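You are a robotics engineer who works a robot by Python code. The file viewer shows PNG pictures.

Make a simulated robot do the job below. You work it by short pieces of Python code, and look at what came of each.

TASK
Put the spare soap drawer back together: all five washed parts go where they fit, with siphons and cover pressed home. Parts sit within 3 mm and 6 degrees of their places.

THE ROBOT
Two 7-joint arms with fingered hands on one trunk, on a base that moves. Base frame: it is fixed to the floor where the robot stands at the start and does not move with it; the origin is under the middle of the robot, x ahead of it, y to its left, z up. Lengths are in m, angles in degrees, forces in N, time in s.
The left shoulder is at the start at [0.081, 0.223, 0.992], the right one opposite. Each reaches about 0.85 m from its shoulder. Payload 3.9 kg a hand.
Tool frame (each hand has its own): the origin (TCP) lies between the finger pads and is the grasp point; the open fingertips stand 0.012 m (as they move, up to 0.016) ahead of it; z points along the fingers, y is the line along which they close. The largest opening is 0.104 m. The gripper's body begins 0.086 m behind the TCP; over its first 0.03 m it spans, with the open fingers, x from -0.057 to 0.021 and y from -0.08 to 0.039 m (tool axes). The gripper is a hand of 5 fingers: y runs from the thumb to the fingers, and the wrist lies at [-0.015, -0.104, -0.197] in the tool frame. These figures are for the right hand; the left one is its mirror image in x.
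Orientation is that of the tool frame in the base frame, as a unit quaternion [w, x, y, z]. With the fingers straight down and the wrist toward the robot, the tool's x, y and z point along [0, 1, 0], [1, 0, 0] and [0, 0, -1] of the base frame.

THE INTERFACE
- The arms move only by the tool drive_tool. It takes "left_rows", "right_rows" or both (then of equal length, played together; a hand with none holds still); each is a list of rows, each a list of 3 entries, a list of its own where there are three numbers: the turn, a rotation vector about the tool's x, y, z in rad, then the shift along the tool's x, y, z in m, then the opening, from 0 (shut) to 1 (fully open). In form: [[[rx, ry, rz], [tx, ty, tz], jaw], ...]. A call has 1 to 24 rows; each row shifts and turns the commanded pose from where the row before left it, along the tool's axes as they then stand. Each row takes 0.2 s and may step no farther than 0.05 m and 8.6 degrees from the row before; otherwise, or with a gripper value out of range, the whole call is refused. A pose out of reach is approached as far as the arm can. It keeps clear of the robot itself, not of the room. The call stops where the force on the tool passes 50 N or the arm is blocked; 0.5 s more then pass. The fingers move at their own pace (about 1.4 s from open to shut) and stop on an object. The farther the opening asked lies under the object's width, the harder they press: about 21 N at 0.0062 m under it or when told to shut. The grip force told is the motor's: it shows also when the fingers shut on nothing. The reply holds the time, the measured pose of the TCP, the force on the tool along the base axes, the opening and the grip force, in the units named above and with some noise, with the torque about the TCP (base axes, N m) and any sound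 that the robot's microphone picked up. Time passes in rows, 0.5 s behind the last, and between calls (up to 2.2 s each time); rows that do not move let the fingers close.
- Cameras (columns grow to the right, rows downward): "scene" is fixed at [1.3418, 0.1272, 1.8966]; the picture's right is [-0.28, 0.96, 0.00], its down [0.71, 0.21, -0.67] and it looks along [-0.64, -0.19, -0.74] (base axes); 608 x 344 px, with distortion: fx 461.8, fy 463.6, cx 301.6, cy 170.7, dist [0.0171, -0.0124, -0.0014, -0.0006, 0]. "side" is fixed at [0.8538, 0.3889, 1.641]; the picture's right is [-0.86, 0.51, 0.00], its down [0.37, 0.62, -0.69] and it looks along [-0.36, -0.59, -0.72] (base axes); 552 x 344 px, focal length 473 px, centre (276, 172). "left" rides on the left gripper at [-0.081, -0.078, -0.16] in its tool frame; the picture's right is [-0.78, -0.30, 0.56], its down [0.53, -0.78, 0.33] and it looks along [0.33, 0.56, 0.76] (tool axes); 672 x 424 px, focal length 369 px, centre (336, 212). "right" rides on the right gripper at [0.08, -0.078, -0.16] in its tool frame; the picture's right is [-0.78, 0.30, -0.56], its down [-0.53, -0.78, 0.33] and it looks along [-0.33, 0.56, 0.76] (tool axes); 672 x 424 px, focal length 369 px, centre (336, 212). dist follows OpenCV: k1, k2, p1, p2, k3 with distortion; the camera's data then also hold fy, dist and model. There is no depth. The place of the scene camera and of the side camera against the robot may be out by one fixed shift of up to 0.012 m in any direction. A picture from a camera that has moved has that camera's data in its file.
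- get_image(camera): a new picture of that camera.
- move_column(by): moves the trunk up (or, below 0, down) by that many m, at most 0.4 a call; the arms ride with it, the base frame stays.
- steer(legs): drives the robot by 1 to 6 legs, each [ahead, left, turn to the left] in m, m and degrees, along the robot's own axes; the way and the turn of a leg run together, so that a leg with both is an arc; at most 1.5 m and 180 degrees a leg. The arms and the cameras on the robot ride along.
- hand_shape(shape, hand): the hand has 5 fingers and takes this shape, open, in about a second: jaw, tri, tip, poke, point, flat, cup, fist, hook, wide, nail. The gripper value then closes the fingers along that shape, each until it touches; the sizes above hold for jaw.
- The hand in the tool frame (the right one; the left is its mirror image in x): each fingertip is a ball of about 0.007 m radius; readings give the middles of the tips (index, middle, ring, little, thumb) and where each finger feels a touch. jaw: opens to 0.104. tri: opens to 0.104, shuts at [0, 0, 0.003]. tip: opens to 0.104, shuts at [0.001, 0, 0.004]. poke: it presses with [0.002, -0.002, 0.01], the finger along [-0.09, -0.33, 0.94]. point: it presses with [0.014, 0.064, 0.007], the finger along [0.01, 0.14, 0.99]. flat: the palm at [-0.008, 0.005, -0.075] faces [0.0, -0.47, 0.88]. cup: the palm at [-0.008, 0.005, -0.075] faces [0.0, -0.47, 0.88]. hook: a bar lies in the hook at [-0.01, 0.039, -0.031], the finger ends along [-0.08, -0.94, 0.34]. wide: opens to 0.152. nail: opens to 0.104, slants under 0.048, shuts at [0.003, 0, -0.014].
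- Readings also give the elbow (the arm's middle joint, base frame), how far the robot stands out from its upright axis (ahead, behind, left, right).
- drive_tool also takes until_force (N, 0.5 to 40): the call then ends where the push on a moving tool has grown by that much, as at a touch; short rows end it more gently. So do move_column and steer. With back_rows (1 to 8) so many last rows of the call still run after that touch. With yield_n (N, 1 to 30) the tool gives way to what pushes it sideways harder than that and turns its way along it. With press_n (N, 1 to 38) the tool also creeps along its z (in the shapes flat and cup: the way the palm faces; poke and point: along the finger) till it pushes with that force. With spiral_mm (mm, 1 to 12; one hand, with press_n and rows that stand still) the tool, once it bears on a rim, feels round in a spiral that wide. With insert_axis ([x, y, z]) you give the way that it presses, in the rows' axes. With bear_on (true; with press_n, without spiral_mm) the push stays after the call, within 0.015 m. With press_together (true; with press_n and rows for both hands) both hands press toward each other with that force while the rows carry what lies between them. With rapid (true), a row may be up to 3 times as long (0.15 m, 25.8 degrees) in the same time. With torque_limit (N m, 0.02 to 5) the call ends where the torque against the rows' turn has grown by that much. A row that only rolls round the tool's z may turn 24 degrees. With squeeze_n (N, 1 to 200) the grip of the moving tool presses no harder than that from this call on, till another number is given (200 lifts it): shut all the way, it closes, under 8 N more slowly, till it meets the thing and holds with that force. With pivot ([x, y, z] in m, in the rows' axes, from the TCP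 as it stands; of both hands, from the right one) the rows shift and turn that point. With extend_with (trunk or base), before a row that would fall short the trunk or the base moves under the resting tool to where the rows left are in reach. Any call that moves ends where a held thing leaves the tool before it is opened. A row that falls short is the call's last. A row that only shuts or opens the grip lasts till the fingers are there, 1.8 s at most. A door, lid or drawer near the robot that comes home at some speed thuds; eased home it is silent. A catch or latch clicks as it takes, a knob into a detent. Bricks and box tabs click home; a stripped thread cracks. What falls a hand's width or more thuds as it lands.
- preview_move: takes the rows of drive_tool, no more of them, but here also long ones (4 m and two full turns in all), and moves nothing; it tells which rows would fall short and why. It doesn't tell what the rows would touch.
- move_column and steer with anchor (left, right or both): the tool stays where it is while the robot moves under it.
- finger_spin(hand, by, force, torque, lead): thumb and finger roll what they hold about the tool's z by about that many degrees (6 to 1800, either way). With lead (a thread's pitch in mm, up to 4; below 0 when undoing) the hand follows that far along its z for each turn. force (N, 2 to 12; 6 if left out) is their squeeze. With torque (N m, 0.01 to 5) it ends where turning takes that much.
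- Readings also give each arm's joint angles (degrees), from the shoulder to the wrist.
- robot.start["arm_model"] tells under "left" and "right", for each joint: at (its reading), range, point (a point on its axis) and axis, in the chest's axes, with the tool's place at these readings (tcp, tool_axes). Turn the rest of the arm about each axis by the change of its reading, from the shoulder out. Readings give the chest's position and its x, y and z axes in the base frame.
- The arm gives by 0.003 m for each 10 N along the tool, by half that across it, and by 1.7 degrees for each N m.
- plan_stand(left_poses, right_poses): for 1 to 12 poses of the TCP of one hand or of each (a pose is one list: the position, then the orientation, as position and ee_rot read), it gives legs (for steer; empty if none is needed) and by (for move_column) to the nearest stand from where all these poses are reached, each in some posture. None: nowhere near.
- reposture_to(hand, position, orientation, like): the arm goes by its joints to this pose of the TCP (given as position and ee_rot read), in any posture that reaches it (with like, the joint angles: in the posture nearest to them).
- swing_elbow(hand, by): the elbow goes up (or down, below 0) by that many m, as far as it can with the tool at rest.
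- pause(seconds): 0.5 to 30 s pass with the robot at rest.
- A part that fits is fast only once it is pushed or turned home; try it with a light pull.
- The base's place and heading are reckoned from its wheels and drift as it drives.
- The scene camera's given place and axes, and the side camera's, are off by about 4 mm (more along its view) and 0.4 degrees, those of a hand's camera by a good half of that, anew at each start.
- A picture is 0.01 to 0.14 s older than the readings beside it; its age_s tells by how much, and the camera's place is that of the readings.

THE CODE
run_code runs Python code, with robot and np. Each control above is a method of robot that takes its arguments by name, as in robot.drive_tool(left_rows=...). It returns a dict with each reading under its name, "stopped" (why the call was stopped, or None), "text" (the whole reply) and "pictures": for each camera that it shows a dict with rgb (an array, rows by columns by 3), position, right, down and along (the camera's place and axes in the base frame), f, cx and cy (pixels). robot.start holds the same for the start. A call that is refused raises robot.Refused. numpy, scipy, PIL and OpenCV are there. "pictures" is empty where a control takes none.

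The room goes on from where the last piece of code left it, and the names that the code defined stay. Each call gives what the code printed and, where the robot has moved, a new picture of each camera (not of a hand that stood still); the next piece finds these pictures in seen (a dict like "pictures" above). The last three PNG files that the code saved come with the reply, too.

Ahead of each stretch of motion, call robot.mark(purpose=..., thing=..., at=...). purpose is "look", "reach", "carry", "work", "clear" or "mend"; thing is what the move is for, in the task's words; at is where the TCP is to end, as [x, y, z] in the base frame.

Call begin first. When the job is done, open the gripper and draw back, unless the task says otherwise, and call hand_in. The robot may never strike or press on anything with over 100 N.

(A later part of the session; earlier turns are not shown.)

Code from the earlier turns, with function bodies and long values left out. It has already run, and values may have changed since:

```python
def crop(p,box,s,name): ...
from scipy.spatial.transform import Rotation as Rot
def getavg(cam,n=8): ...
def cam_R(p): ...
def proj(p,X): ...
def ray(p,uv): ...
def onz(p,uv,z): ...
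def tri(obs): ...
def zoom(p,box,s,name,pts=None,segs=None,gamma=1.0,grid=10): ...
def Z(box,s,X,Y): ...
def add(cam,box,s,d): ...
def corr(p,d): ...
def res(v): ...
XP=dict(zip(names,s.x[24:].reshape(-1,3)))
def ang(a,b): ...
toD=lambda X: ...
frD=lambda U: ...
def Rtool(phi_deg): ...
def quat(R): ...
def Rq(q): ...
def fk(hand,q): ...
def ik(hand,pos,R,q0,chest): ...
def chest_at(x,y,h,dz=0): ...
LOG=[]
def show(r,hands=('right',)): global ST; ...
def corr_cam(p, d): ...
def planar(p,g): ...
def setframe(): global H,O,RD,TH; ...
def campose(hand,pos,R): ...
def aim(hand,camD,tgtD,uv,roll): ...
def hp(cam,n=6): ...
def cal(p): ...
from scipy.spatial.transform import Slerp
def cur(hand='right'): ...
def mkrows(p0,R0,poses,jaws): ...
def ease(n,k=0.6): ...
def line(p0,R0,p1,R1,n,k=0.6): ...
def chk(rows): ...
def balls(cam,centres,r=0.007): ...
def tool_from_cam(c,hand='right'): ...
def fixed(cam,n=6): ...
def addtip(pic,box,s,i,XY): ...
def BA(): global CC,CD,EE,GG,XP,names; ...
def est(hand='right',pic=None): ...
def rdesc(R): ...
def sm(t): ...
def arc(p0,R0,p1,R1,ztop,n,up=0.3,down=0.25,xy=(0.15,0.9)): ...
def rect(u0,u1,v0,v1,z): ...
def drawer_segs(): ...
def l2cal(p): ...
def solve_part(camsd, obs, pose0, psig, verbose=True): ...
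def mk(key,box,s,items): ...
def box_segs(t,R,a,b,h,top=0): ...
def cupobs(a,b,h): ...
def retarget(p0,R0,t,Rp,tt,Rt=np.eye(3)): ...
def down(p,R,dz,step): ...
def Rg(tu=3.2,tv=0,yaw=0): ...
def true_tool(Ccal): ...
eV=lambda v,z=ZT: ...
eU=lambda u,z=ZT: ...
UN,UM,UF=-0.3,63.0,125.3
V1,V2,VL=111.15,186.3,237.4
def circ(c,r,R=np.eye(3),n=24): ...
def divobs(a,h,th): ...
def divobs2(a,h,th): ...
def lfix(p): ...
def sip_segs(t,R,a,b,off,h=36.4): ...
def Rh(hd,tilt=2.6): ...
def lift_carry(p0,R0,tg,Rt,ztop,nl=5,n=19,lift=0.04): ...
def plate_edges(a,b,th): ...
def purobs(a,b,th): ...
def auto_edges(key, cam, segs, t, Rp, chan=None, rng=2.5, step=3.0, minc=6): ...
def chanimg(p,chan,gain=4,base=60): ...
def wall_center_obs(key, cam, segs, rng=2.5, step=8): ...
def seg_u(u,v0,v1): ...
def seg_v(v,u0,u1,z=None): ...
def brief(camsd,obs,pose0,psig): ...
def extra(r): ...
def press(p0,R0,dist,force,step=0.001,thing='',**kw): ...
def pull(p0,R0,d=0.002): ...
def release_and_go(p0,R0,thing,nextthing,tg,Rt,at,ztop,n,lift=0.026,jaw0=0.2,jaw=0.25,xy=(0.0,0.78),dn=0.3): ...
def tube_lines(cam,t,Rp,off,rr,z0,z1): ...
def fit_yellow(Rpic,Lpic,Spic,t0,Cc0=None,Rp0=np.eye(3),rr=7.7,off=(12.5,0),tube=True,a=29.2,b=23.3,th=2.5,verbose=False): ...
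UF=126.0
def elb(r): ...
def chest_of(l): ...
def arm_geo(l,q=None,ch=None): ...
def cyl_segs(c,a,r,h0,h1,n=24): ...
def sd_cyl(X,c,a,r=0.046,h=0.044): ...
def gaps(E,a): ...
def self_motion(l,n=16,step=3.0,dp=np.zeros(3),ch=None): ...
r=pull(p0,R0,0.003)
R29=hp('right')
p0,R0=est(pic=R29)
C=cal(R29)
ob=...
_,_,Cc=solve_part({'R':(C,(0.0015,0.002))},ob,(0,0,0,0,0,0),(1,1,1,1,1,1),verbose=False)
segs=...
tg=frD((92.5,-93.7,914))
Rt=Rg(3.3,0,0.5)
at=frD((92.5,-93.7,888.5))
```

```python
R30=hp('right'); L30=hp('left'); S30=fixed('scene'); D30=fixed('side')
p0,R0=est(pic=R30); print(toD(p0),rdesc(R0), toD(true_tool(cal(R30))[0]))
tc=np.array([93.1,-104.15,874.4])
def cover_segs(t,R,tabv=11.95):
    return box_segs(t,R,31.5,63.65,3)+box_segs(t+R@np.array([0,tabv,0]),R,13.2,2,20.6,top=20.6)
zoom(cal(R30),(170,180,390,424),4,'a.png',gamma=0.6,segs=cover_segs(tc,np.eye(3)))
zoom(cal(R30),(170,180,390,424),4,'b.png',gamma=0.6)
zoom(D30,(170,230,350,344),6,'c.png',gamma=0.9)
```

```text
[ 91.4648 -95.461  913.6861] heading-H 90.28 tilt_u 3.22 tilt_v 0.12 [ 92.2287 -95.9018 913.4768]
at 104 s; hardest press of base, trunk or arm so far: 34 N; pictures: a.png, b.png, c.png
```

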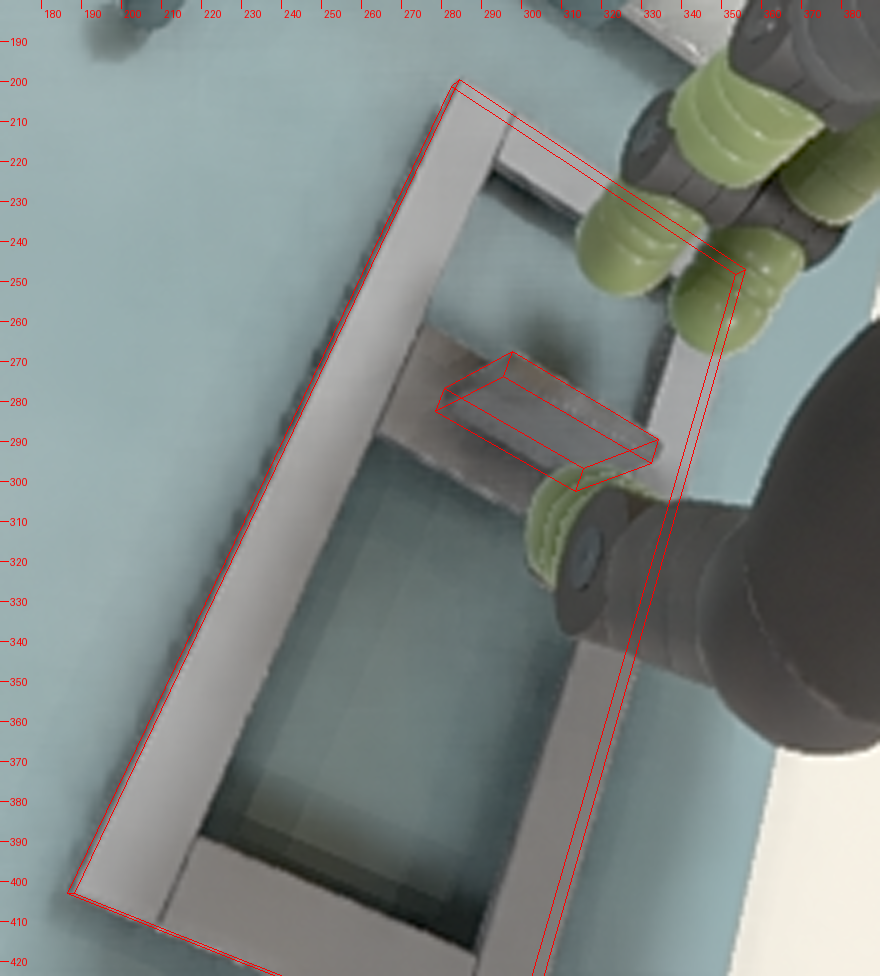

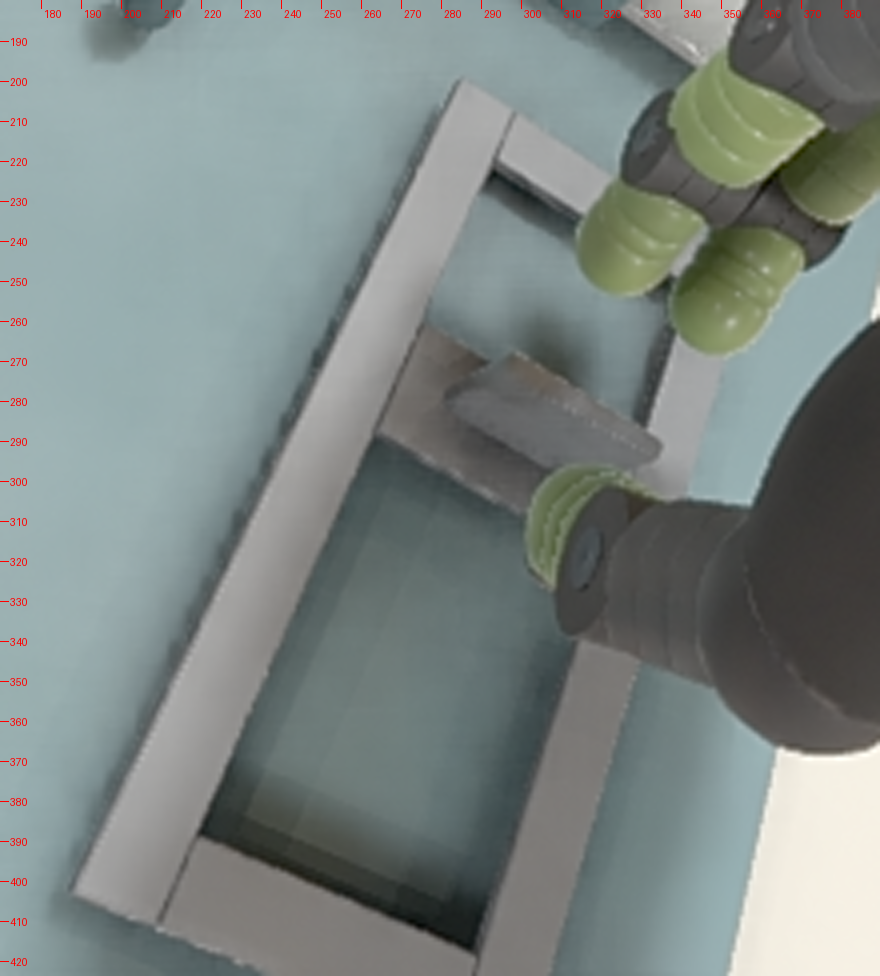

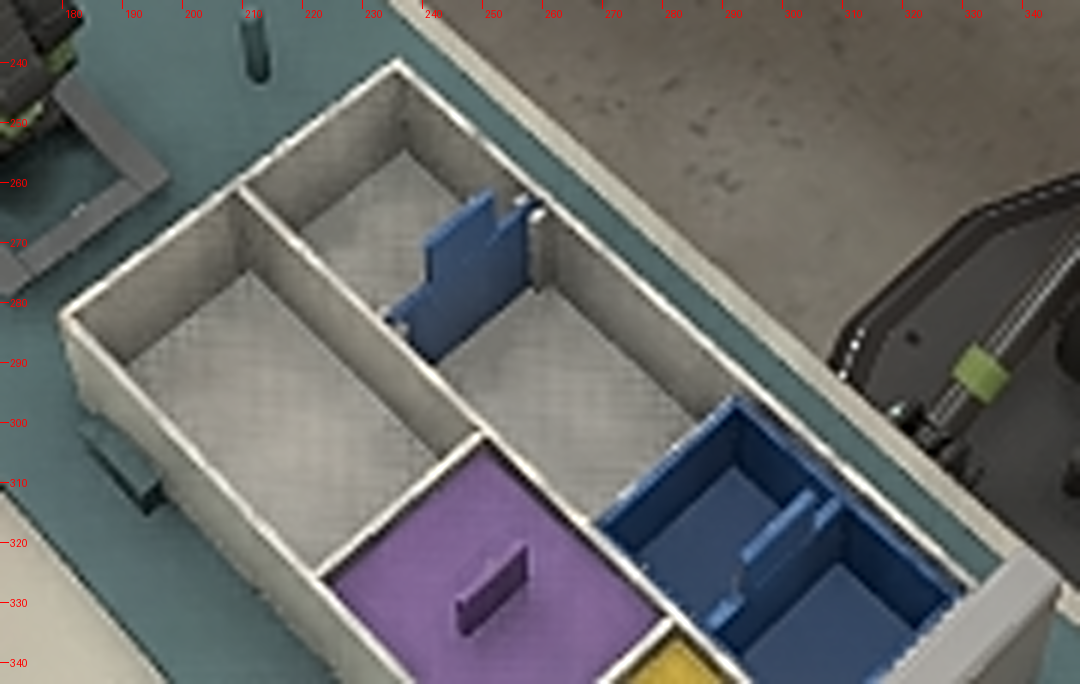

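```python
pt,_=true_tool(cal(R30))
d=frD((93.1,-92.7,888.2))-pt
p1=p0+d; R1=Rg(3.6,0,0.5)
ps=[]
for s,sl_ in zip((0.15,0.42,0.72,0.92,1.0),(0.4,0.8,1,1,1)):
    ps.append((p0+np.r_[d[:2]*sl_,d[2]*s],Slerp([0,1],Rot.from_matrix([R0,R1]))(sl_).as_matrix()))
rows=mkrows(p0,R0,ps,[0.22,0.2,0.18,0.16,0.15])+[[[0,0,0],[0,0,0],0],[[0,0,0],[0,0,0],0]]
robot.mark(purpose='reach',thing='cover',at=[float(x) for x in p1])
r=robot.drive_tool(right_rows=rows); show(r); extra(r); elb(r); print(r['right_fingertips'],r.get('right_touch'))
R31=hp('right'); S31=fixed('scene'); D31=fixed('side')
zoom(cal(R31),(170,160,410,424),4,'a.png',gamma=0.6,segs=cover_segs(tc,np.eye(3)))
```

```text
t 107.0 stopped None
right pos [ 92.3 -90.3 890.1] F [-0.8, 0.2, 1.4] M [0.0, 0.04, -0.02] w 0.0 grip 21.6 q [96.7, 61.7, -70.4, 91.0, 122.8, -83.8, -58.9]
['hardest press of base, trunk or arm so far: 34 N', 'stops so far: 1']
elbow [-160. -333. 1006.] chest [0.2512, -0.0014, 1.0243] roll 0.0001 tips [0.0081, 0.0049, 0.0043] [-0.0005, -0.008, 0.0023]
[[0.0081, 0.0049, 0.0043], [-0.0077, 0.005, 0.0026], [-0.025, -0.0075, -0.06], [-0.0362, -0.0082, -0.0656], [-0.0005, -0.008, 0.0023]] [[0.009, 0.0003, 0.0035], [-0.0073, 0.002, 0.0029], None, None, [-0.0003, -0.0029, 0.0033]]
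at 107 s; hardest press of base, trunk or arm so far: 34 N; pictures: scene, right, side, a.png
```

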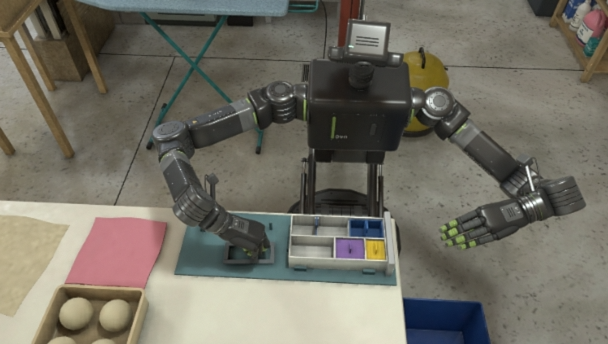

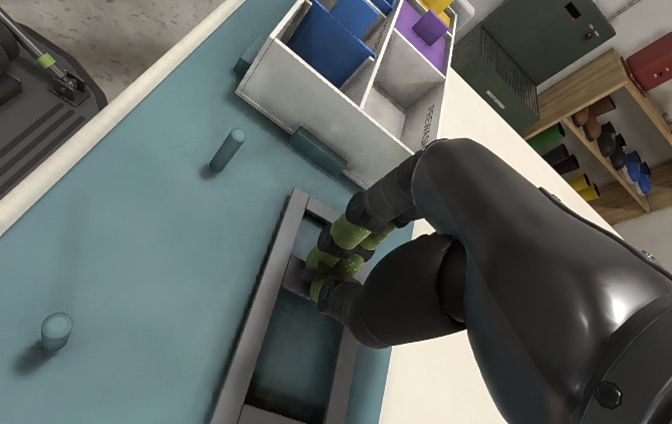

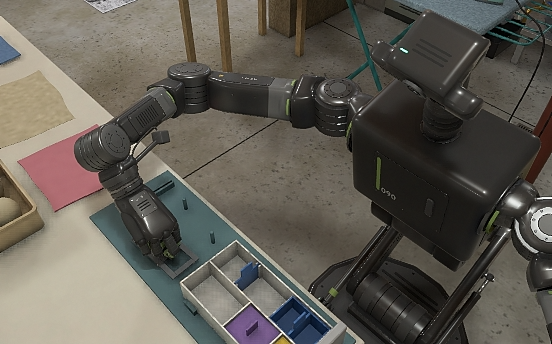

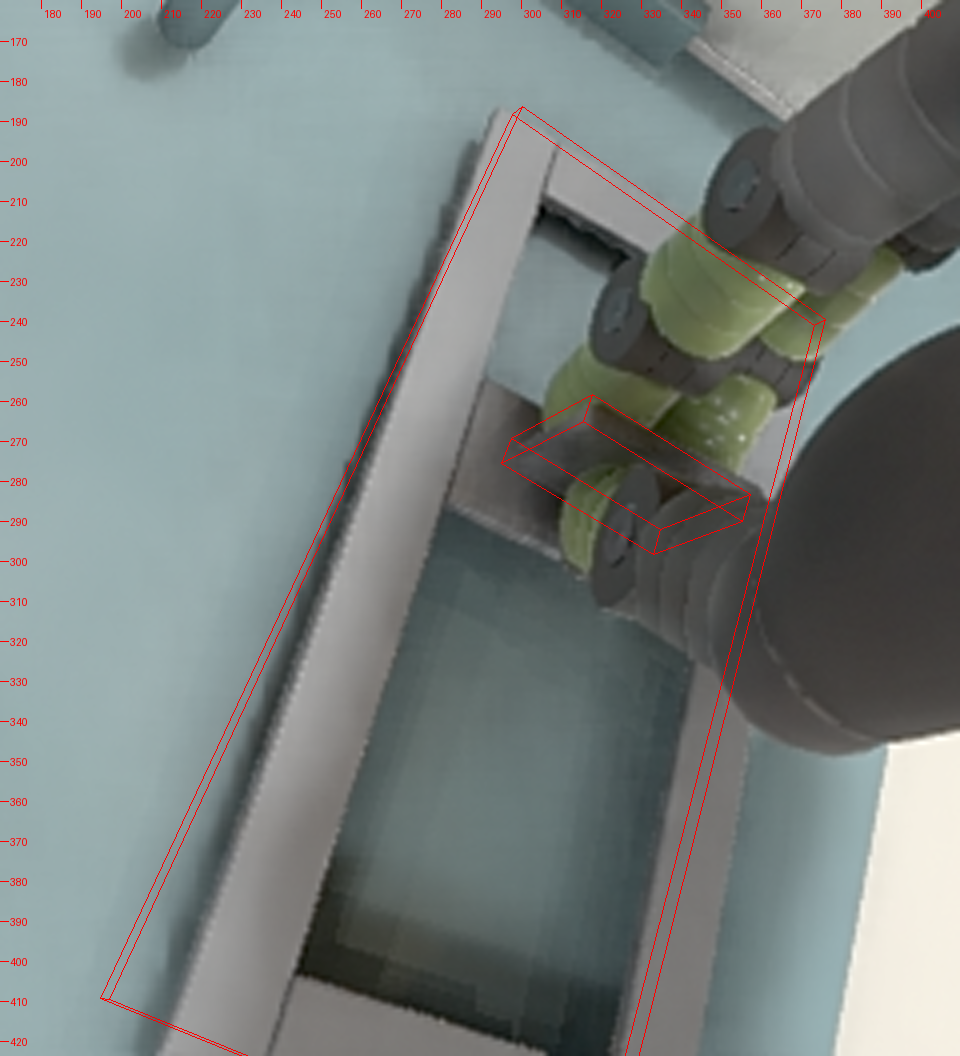

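```python
def backp(cam,uv,z):
    Rm=cam_R(cam); d=Rm.T@np.array([(uv[0]-cam['cx'])/cam['f'],(uv[1]-cam['cy'])/cam.get('fy',cam['f']),1]); P=np.array(cam['position'])
    return toD(P+d*(z/1000-P[2])/d[2])
C30=cal(R30)
zp=lambda x,y,x0=170,y0=180,s=4:((x+0.5)/s-0.5+x0,(y+0.5)/s-0.5+y0)
for n,(x,y) in dict(NL=(462,79),nin_L=(515,114),nin_R=(160,925),NR=(72,890),Lin=(497,160),barL=(426,322),barR=(377,433),RinN=(200,835),RinF=(477,956),Fin=(577,643),Fout=(640,660),Fout2=(550,975),Fin2=(676,322),Fout3=(722,365)).items():
    print(n,(backp(C30,zp(x,y),874.4)-tc).round(1))
zoom(R31,(170,160,410,424),4,'a.png',gamma=0.6)
zoom(D31,(120,205,220,295),10,'b.png',gamma=0.7)
zoom(S31,(210,225,290,275),12,'c.png',gamma=0.7)
```

```text
NL [-31.1  64.    0. ]
nin_L [-20.2  64.    0. ]
nin_R [-20.5 -63.4   0. ]
NR [-31.9 -63.5   0. ]
Lin [-19.9  54.1   0. ]
barL [-20.   21.9   0. ]
barR [-20.1   2.6   0. ]
RinN [-20.4 -53.3   0. ]
RinF [ 20.9 -53.6   0. ]
Fin [ 21.3 -10.9   0. ]
Fout [32.5 -8.7  0. ]
Fout2 [ 32.3 -52.3   0. ]
Fin2 [21.1 46.1  0. ]
Fout3 [32.2 43.7  0. ]
at 107 s; hardest press of base, trunk or arm so far: 34 N; pictures: a.png, b.png, c.png
```

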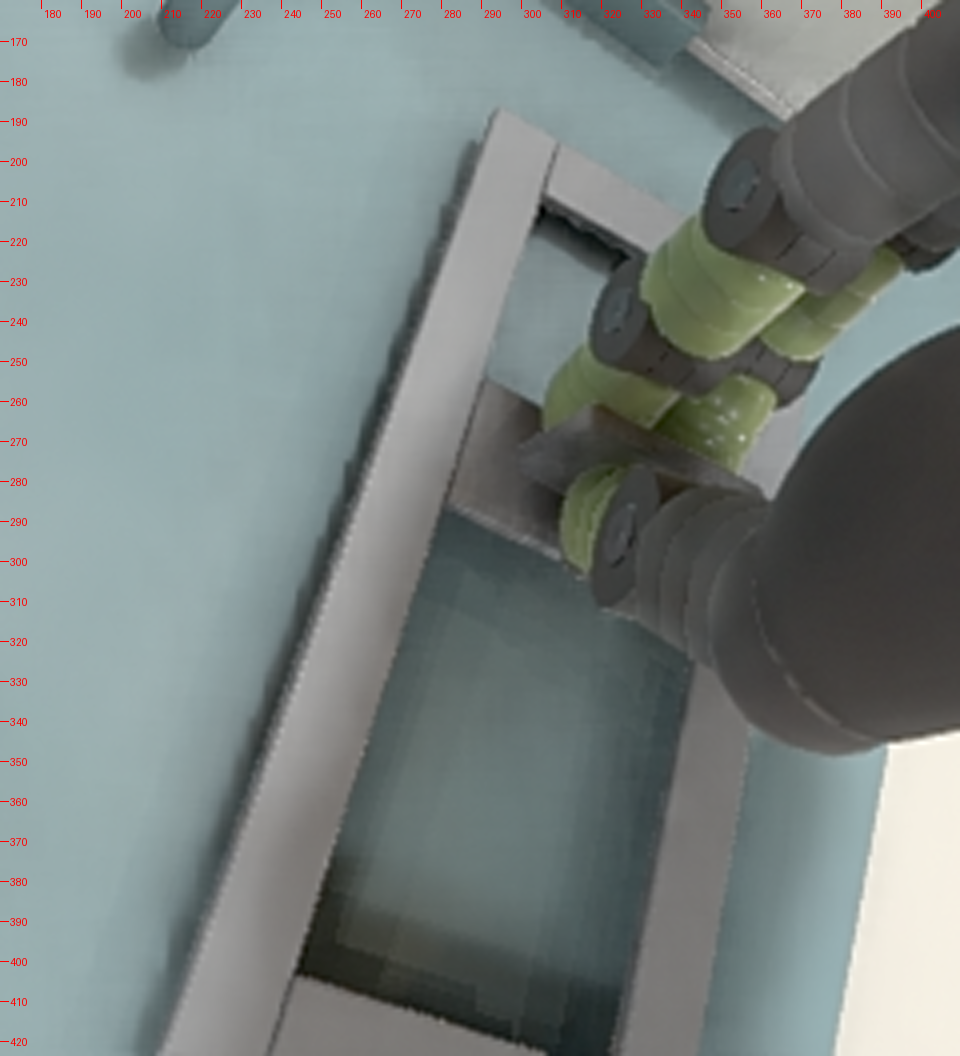

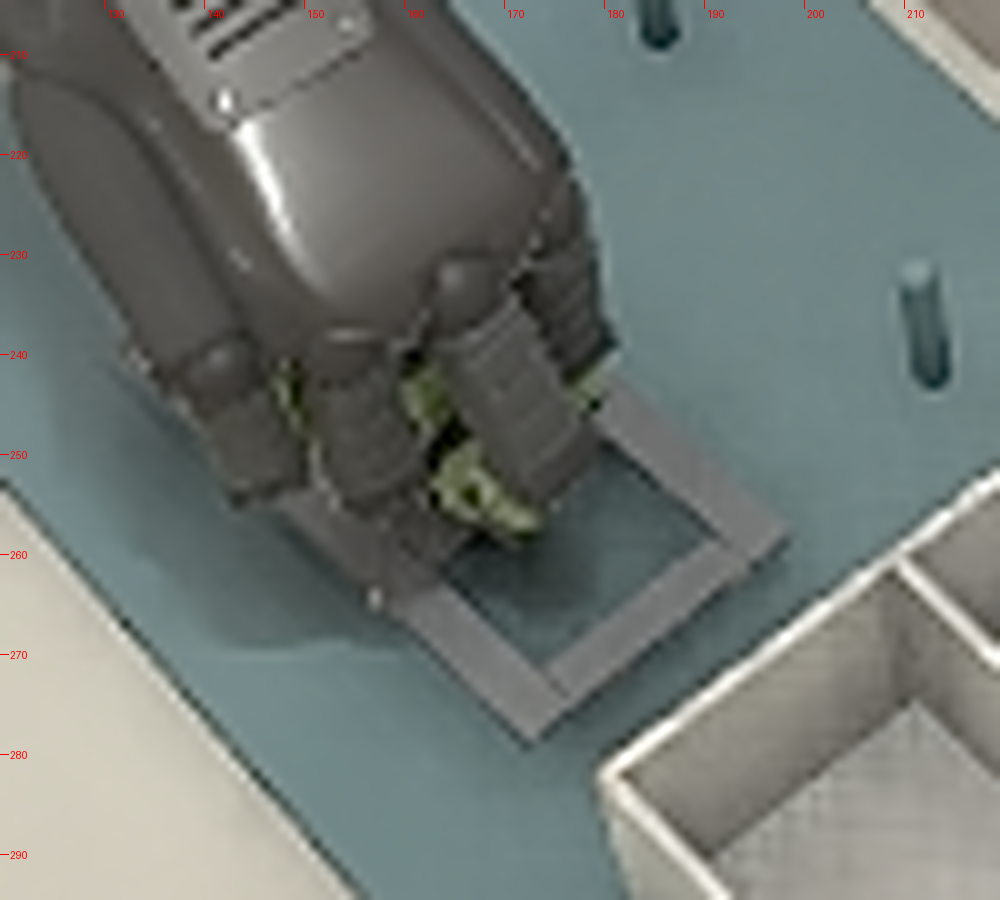

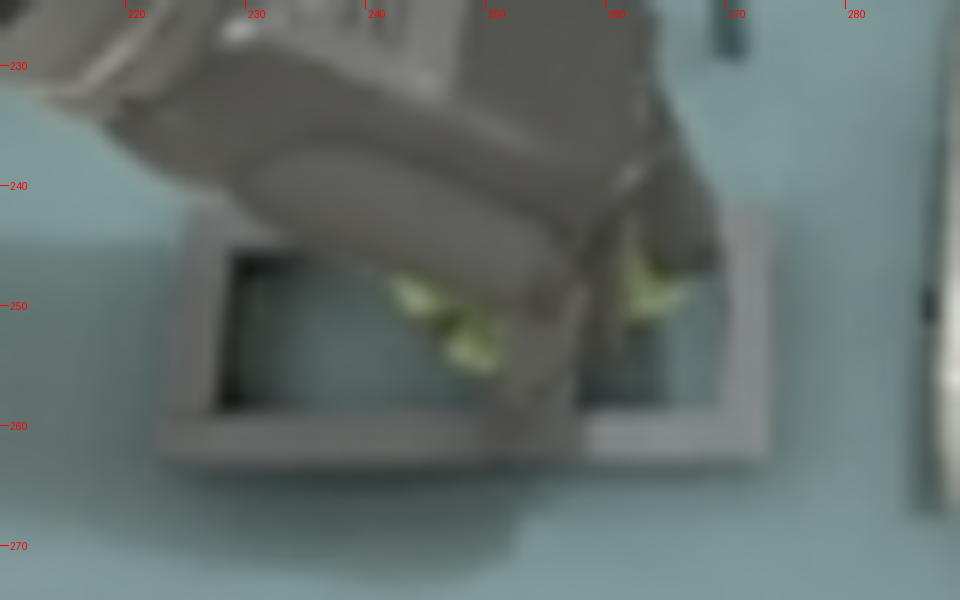

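```python
A_,B_,AI,BI,C0,C1=31.8,63.7,20.65,53.7,2.35,21.65
EC=dict(No=((-A_,-B_,0),(-A_,B_,0)),Fo=((A_,-B_,0),(A_,B_,0)),Lo=((-A_,B_,0),(A_,B_,0)),Ro=((-A_,-B_,0),(A_,-B_,0)),
        NiB=((-AI,-BI,0),(-AI,C0,0)),FiB=((AI,-BI,0),(AI,C0,0)),NiS=((-AI,C1,0),(-AI,BI,0)),FiS=((AI,C1,0),(AI,BI,0)),
        Ri=((-AI,-BI,0),(AI,-BI,0)),Li=((-AI,BI,0),(AI,BI,0)),bR=((-AI,C0,0),(AI,C0,0)),bL=((-AI,C1,0),(AI,C1,0)))
def csegs(t,R): return [(frD(R@np.array(a)+t),frD(R@np.array(b)+t)) for a,b in EC.values()]
z1=lambda x,y:np.array(zp(x,y,170,160,4)); z2=lambda x,y:np.array(zp(x,y,120,205,10)); z3=lambda x,y:np.array(zp(x,y,210,225,12))
ob=[('R','P',(-A_,B_,0),z1(499,108)),('R','P',(-AI,B_,0),z1(560,147)),('R','P',(-AI,BI,0),z1(544,194)),('R','P',(-AI,C1,0),z1(485,378)),('R','P',(-AI,C0,0),z1(447,503)),
    ('R','P',(-AI,-BI,0),z1(297,975)),('R','P',(AI,C0,0),z1(695,662)),('R','P',EC['FiB'],z1(612,1040)),('R','P',EC['Fo'],z1(702,1040)),('R','P',EC['Fo'],z1(747,745)),('R','P',EC['Ri'],z1(545,1052)),
    ('D','P',(-A_,B_,0),z2(788,533)),('D','P',(A_,B_,0),z2(532,742)),('D','P',(-AI,BI,0),z2(714,541)),('D','P',(AI,BI,0),z2(540,668)),
    ('S','P',(A_,-B_,0),z3(160,457),0.6),('S','P',(A_,B_,0),z3(770,455),0.6),('S','P',(-A_,B_,0),z3(778,211),0.6),('S','P',(AI,-BI,0),z3(219,412),0.6)]
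t,Rp,Cc=solve_part({'R':(cal(R31),(0.0007,0.0015)),'D':(D31,(0.001,0.0003)),'S':(S31,(0.001,0.0003))},ob,(95,-104,874.4,0,0,5),(3,3,2,2,2,4))
zoom(Cc['R'],(170,160,410,424),4,'a.png',gamma=0.6,segs=csegs(t,Rp))
pt,Rt_=true_tool(Cc['R']); p0,R0=est(pic=R31); print(toD(pt),rdesc(Rt_),toD(p0))
```

```text
part [  95.18 -104.12  875.52] rot(u,v,z) [-1.   -1.23  4.36] sd [0.64 0.65 0.82] [0.54 0.59 0.24]
  R [-0.1 -0.1  0.2] [ 0.   -0.01 -0.01] [[-0.0, 0.5], [-0.0, -0.2], [-0.0, 0.6], [0.3, -0.2], [-0.2, 0.1], [-0.1, -0.3], [1.1, -9.7], [-1.6], [1.1], [0.2], [-0.6]]
  D [ 0.4 -0.3  0.1] [-0. -0.  0.] [[0.3, -0.4], [-0.1, 0.2], [-0.2, -0.6], [0.2, 0.5]]
  S [-0.6  0.5 -0.2] [0. 0. 0.] [[-0.1, 0.5], [0.1, 0.2], [-0.1, -0.8], [-0.6, 0.4]]
[ 93.7481 -92.3167 888.3357] heading-H 90.77 tilt_u 3.67 tilt_v 0.11 [ 93.2001 -91.6467 889.1105]
at 107 s; hardest press of base, trunk or arm so far: 34 N; pictures: a.png
```

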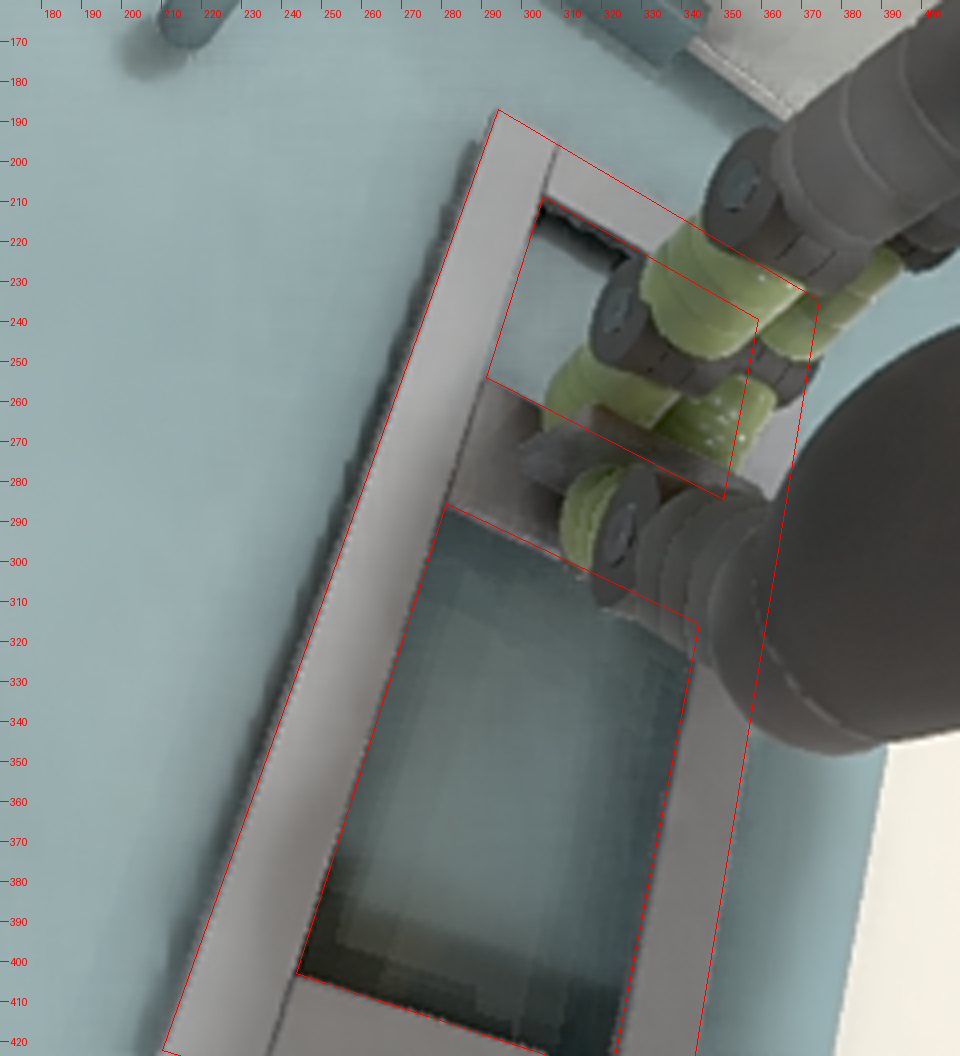

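```python
tg,Rt=retarget(p0,R0,t,Rotfix:=Rot.from_rotvec(np.radians([-1.0,-0.8,4.36])).as_matrix(),(94.0,173.3,934.0))
print(toD(tg),rdesc(Rt))
ps=lift_carry(p0,R0,tg,Rt,0.972,nl=5,n=16,lift=0.05)
rows=mkrows(p0,R0,ps,[0]*len(ps)); print(chk(rows)); print([np.round(toD(p)).tolist() for p,_ in ps])
pv=robot.preview_move(right_rows=rows)['text']; print(pv[:80])
if pv.startswith('every row'):
    robot.mark(purpose='carry',thing='cover',at=[float(x) for x in tg+[0,0,-0.016]])
    r=robot.drive_tool(right_rows=rows); show(r); extra(r); elb(r)
```

```text
[ 93.1544 185.646  947.8307] heading-H 86.36 tilt_u 4.77 tilt_v 0.62
(np.float64(0.0297), np.float64(0.4))
[[93.0, -92.0, 895.0], [93.0, -92.0, 904.0], [93.0, -92.0, 915.0], [93.0, -92.0, 927.0], [93.0, -92.0, 939.0], [93.0, -88.0, 953.0], [93.0, -75.0, 964.0], [93.0, -57.0, 970.0], [93.0, -34.0, 972.0], [93.0, -8.0, 972.0], [93.0, 21.0, 972.0], [93.0, 51.0, 972.0], [93.0, 80.0, 972.0], [93.0, 108.0, 972.0], [93.0, 134.0, 972.0], [93.0, 156.0, 972.0], [93.0, 173.0, 971.0], [93.0, 184.0, 966.0], [93.0, 186.0, 958.0], [93.0, 186.0, 951.0], [93.0, 186.0, 948.0]]
every row is in reach
right fingertips at the last pose, as now bent (base frame
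t 112.5 stopped None
right pos [ 93.2 186.8 947.6] F [-0.2, -0.3, -0.3] M [-0.04, -0.03, 0.03] w 0.0 grip 21.3 q [108.1, 28.6, -75.9, 92.6, 110.6, -67.4, -20.9]
['hardest press of base, trunk or arm so far: 34 N', 'stops so far: 1']
elbow [ -36. -189. 1052.] chest [0.2514, -0.0008, 1.0231] roll -0.001 tips [0.0087, 0.004, 0.0046] [-0.0005, -0.008, 0.0023]
at 113 s; hardest press of base, trunk or arm so far: 34 N; pictures: scene, right, side
```

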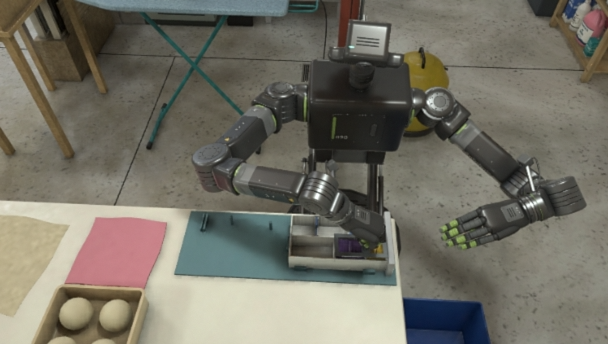

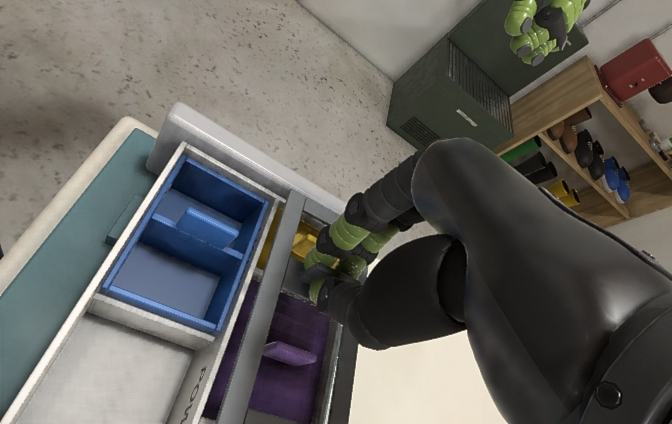

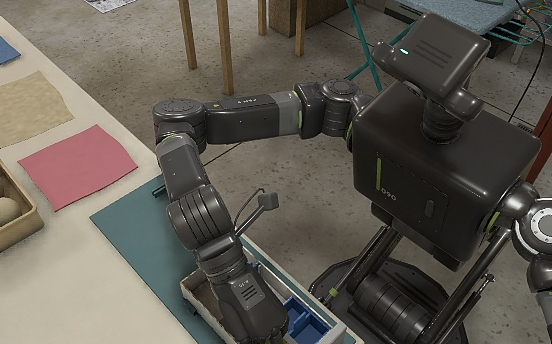

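```python
R32=hp('right'); L32=hp('left'); S32=fixed('scene')
tq=np.array([94.0,173.3,934.0])
zoom(cal(R32),(190,170,390,424),4,'a.png',gamma=0.6)
zoom(lfix(L32),(390,140,520,270),8,'b.png',gamma=0.8)
zoom(S32,(320,215,400,275),12,'c.png',gamma=0.7)
```

```text
at 113 s; hardest press of base, trunk or arm so far: 34 N; pictures: a.png, b.png, c.png
```

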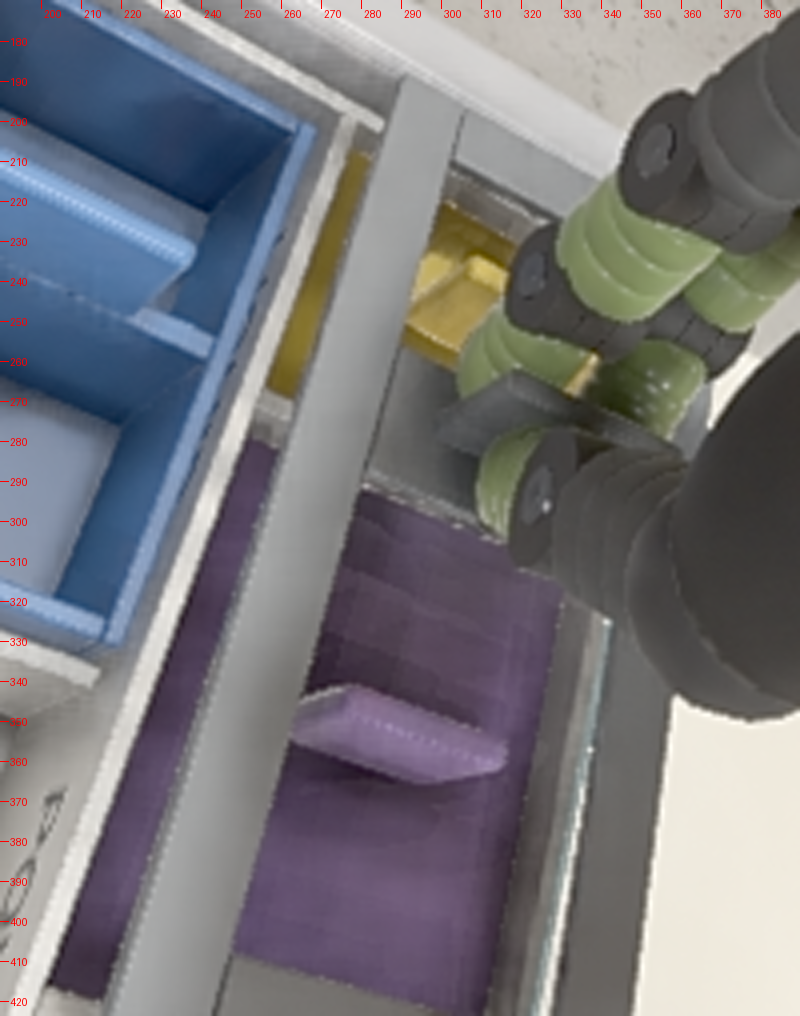

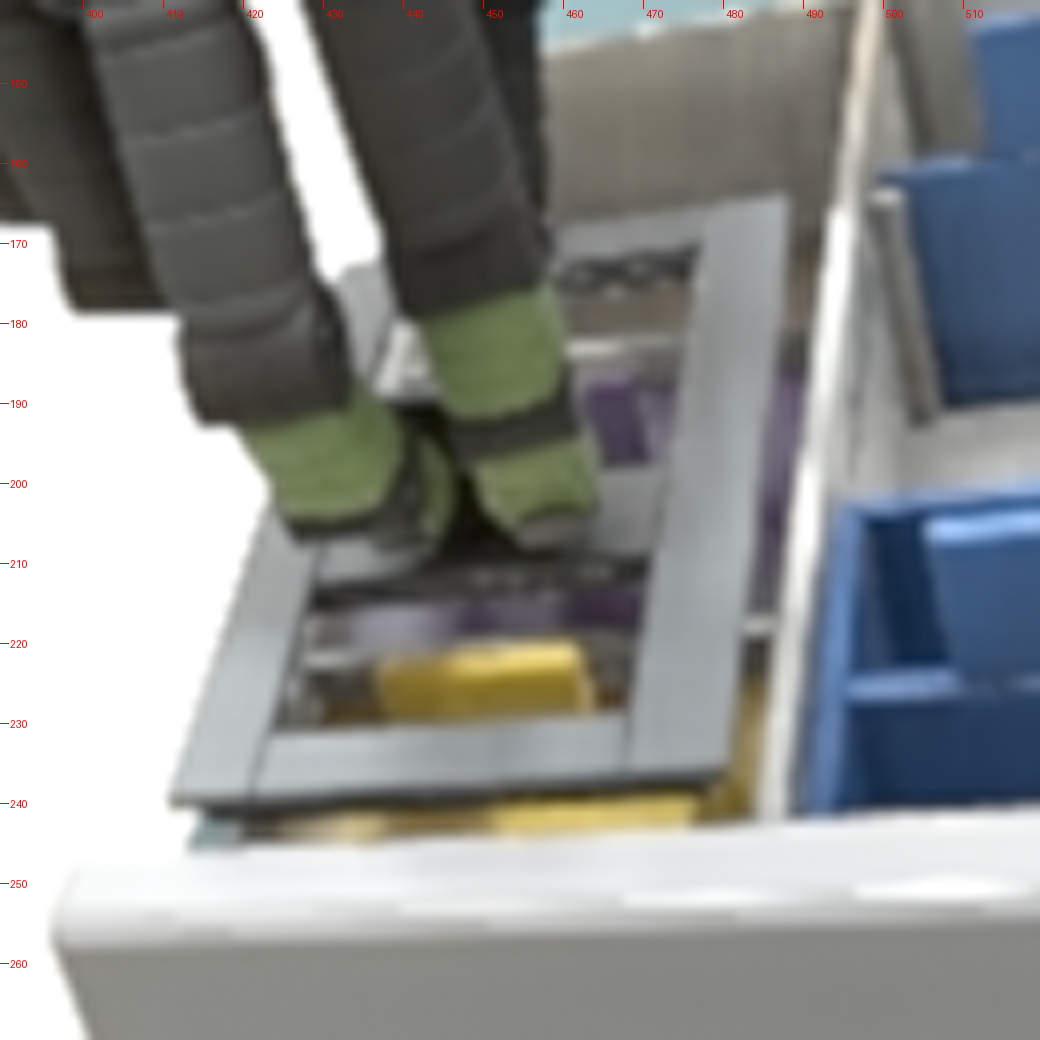

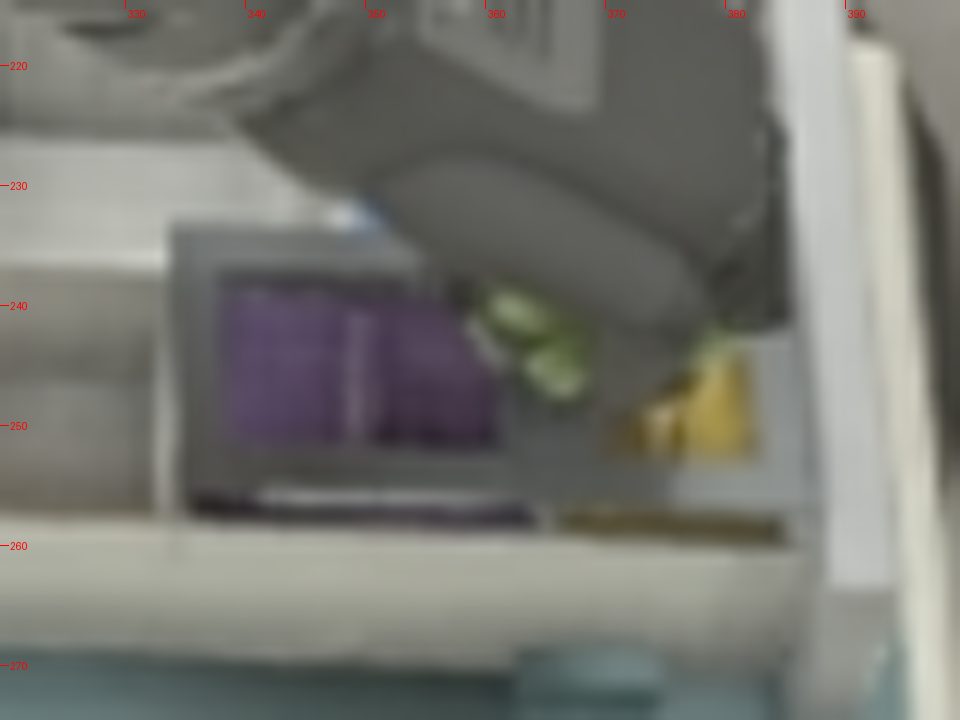

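```python
zr=lambda x,y:np.array(zp(x,y,190,170,4)); zl=lambda x,y:np.array(zp(x,y,390,140,8)); zs=lambda x,y:np.array(zp(x,y,320,215,12))
obp=[('R','P',(-A_,B_,0),zr(404,75)),('R','P',(-AI,B_,0),zr(465,111)),('R','P',(-AI,BI,0),zr(451,160)),('R','P',(-AI,C1,0),zr(401,347)),('R','P',(-AI,C0,0),zr(366,474)),
     ('R','P',(-AI,-BI,0),zr(234,953)),('R','P',EC['Fo'],zr(671,700)),('R','P',EC['Fo'],zr(633,1005)),('R','P',EC['FiB'],zr(612,630)),('R','P',EC['FiB'],zr(553,1005)),('R','P',EC['Ri'],zr(470,1012)),
     ('L','P',(-A_,-B_,0),zl(787,193)),('L','P',(A_,-B_,0),zl(341,270)),('L','P',(-A_,B_,0),zl(726,766)),('L','P',(A_,B_,0),zl(171,793)),('L','P',(-AI,BI,0),zl(630,714)),('L','P',(AI,BI,0),zl(270,735)),('L','P',(-AI,-BI,0),zl(700,241)),('L','P',(-AI,C1,0),zl(652,552)),('L','P',(AI,C1,0),zl(313,587)),
     ('S','P',(-A_,-B_,0),zs(170,224),0.6),('S','P',(AI,-BI,0),zs(222,445),0.7),('S','P',(AI,BI,0),zs(757,461),0.7)]
def drawer_obs(Cc,step=8):
    ob=wall_center_obs('R',Cc['R'],[seg_u(UN,80,232),seg_u(UM,115,232),seg_v(VL,5,58)],rng=3.5)
    ob+=wall_center_obs('L',Cc['L'],[seg_u(UN,10,200),seg_u(UM,60,205),seg_v(V1,78,90),seg_v(0,5,55)])
    ob+=wall_center_obs('S',Cc['S'],[seg_u(UM,10,100),seg_v(V1,80,118),seg_v(0,5,120)],rng=1,step=4)
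    return ob
cs={'R':(cal(R32),(0.0015,0.002)),'L':(lfix(L32),(0.0008,0.0015)),'S':(S32,(0.001,0.0003))}; Cc={k:v[0] for k,v in cs.items()}
for it in range(2):
    ob=drawer_obs(Cc)+obp
    t,Rp,Cc=solve_part(cs,ob,(94,173.3,934,0,0,0),(3,3,3,3,3,3),verbose=it==1)
zoom(Cc['R'],(190,170,390,424),4,'a.png',gamma=0.6,segs=csegs(t,Rp)+drawer_segs())
zoom(Cc['L'],(390,140,520,270),8,'b.png',gamma=0.8,segs=csegs(t,Rp)+drawer_segs())
zoom(Cc['S'],(320,215,400,275),12,'c.png',gamma=0.7,segs=csegs(t,Rp))
pt,Rt_=true_tool(Cc['R']); p0,R0=est(pic=R32); print(toD(pt),rdesc(Rt_),toD(p0))
```

```text
part [ 96.75 172.76 933.52] rot(u,v,z) [-1.23 -0.43  1.14] sd [0.16 0.28 0.31] [0.25 0.4  0.14]
  R [1.4 0.6 1. ] [ 0.15 -0.24 -0.34] [[-0.0], [-0.0], [0.0], [0.0], [0.2], [0.1], [0.0], [0.1], [0.1], [0.2], [0.1], [0.0], [0.1], [-0.0], [-0.1], [-0.1], [-0.1], [-0.1], [-0.0], [-0.1], [-0.1], [-0.1], [-0.1], [-0.1], [-0.1], [-0.1], [-0.0], [-0.1], [-0.1], [-0.1], [-0.2], [-0.0], [-0.0], [0.1], [0.0], [0.0], [-0.0], [-0.0], [-0.1], [0.0], [-0.0], [-0.1], [-0.1, 0.2], [0.0, -0.1], [0.0, 0.4], [-0.1, -0.6], [-0.1, -0.3], [-0.0, -0.4], [0.1], [0.3], [-0.2], [-0.4], [-1.4]]
  L [ 0.   0.1 -0.3] [ 0.03 -0.04 -0.04] [[0.0], [0.2], [0.4], [0.1], [0.0], [0.0], [0.1], [-0.1], [0.1], [0.0], [0.1], [0.1], [0.2], [-0.0], [0.0], [0.2], [-0.2], [-0.3], [-0.1], [0.1], [0.1], [0.0], [0.1], [-0.0], [0.2], [-0.2, 0.4], [-0.4, -0.8], [0.1, -0.6], [-0.6, 0.4], [-0.2, -0.2], [0.3, 0.4], [-0.3, 0.3], [0.0, -0.1], [0.5, -0.4]]
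  S [ 0.   0.3 -0.1] [ 0. -0. -0.] [[0.8], [0.9], [0.1], [0.1], [0.1], [0.2], [-0.1], [-0.4], [-0.2], [-0.5], [-0.2, 0.1], [-0.1, -0.0], [-0.1, 0.5]]
[ 96.0656 185.0331 946.6403] heading-H 85.76 tilt_u 4.63 tilt_v 0.09 [ 93.4684 185.6779 946.9794]
at 113 s; hardest press of base, trunk or arm so far: 34 N; pictures: a.png, b.png, c.png
```

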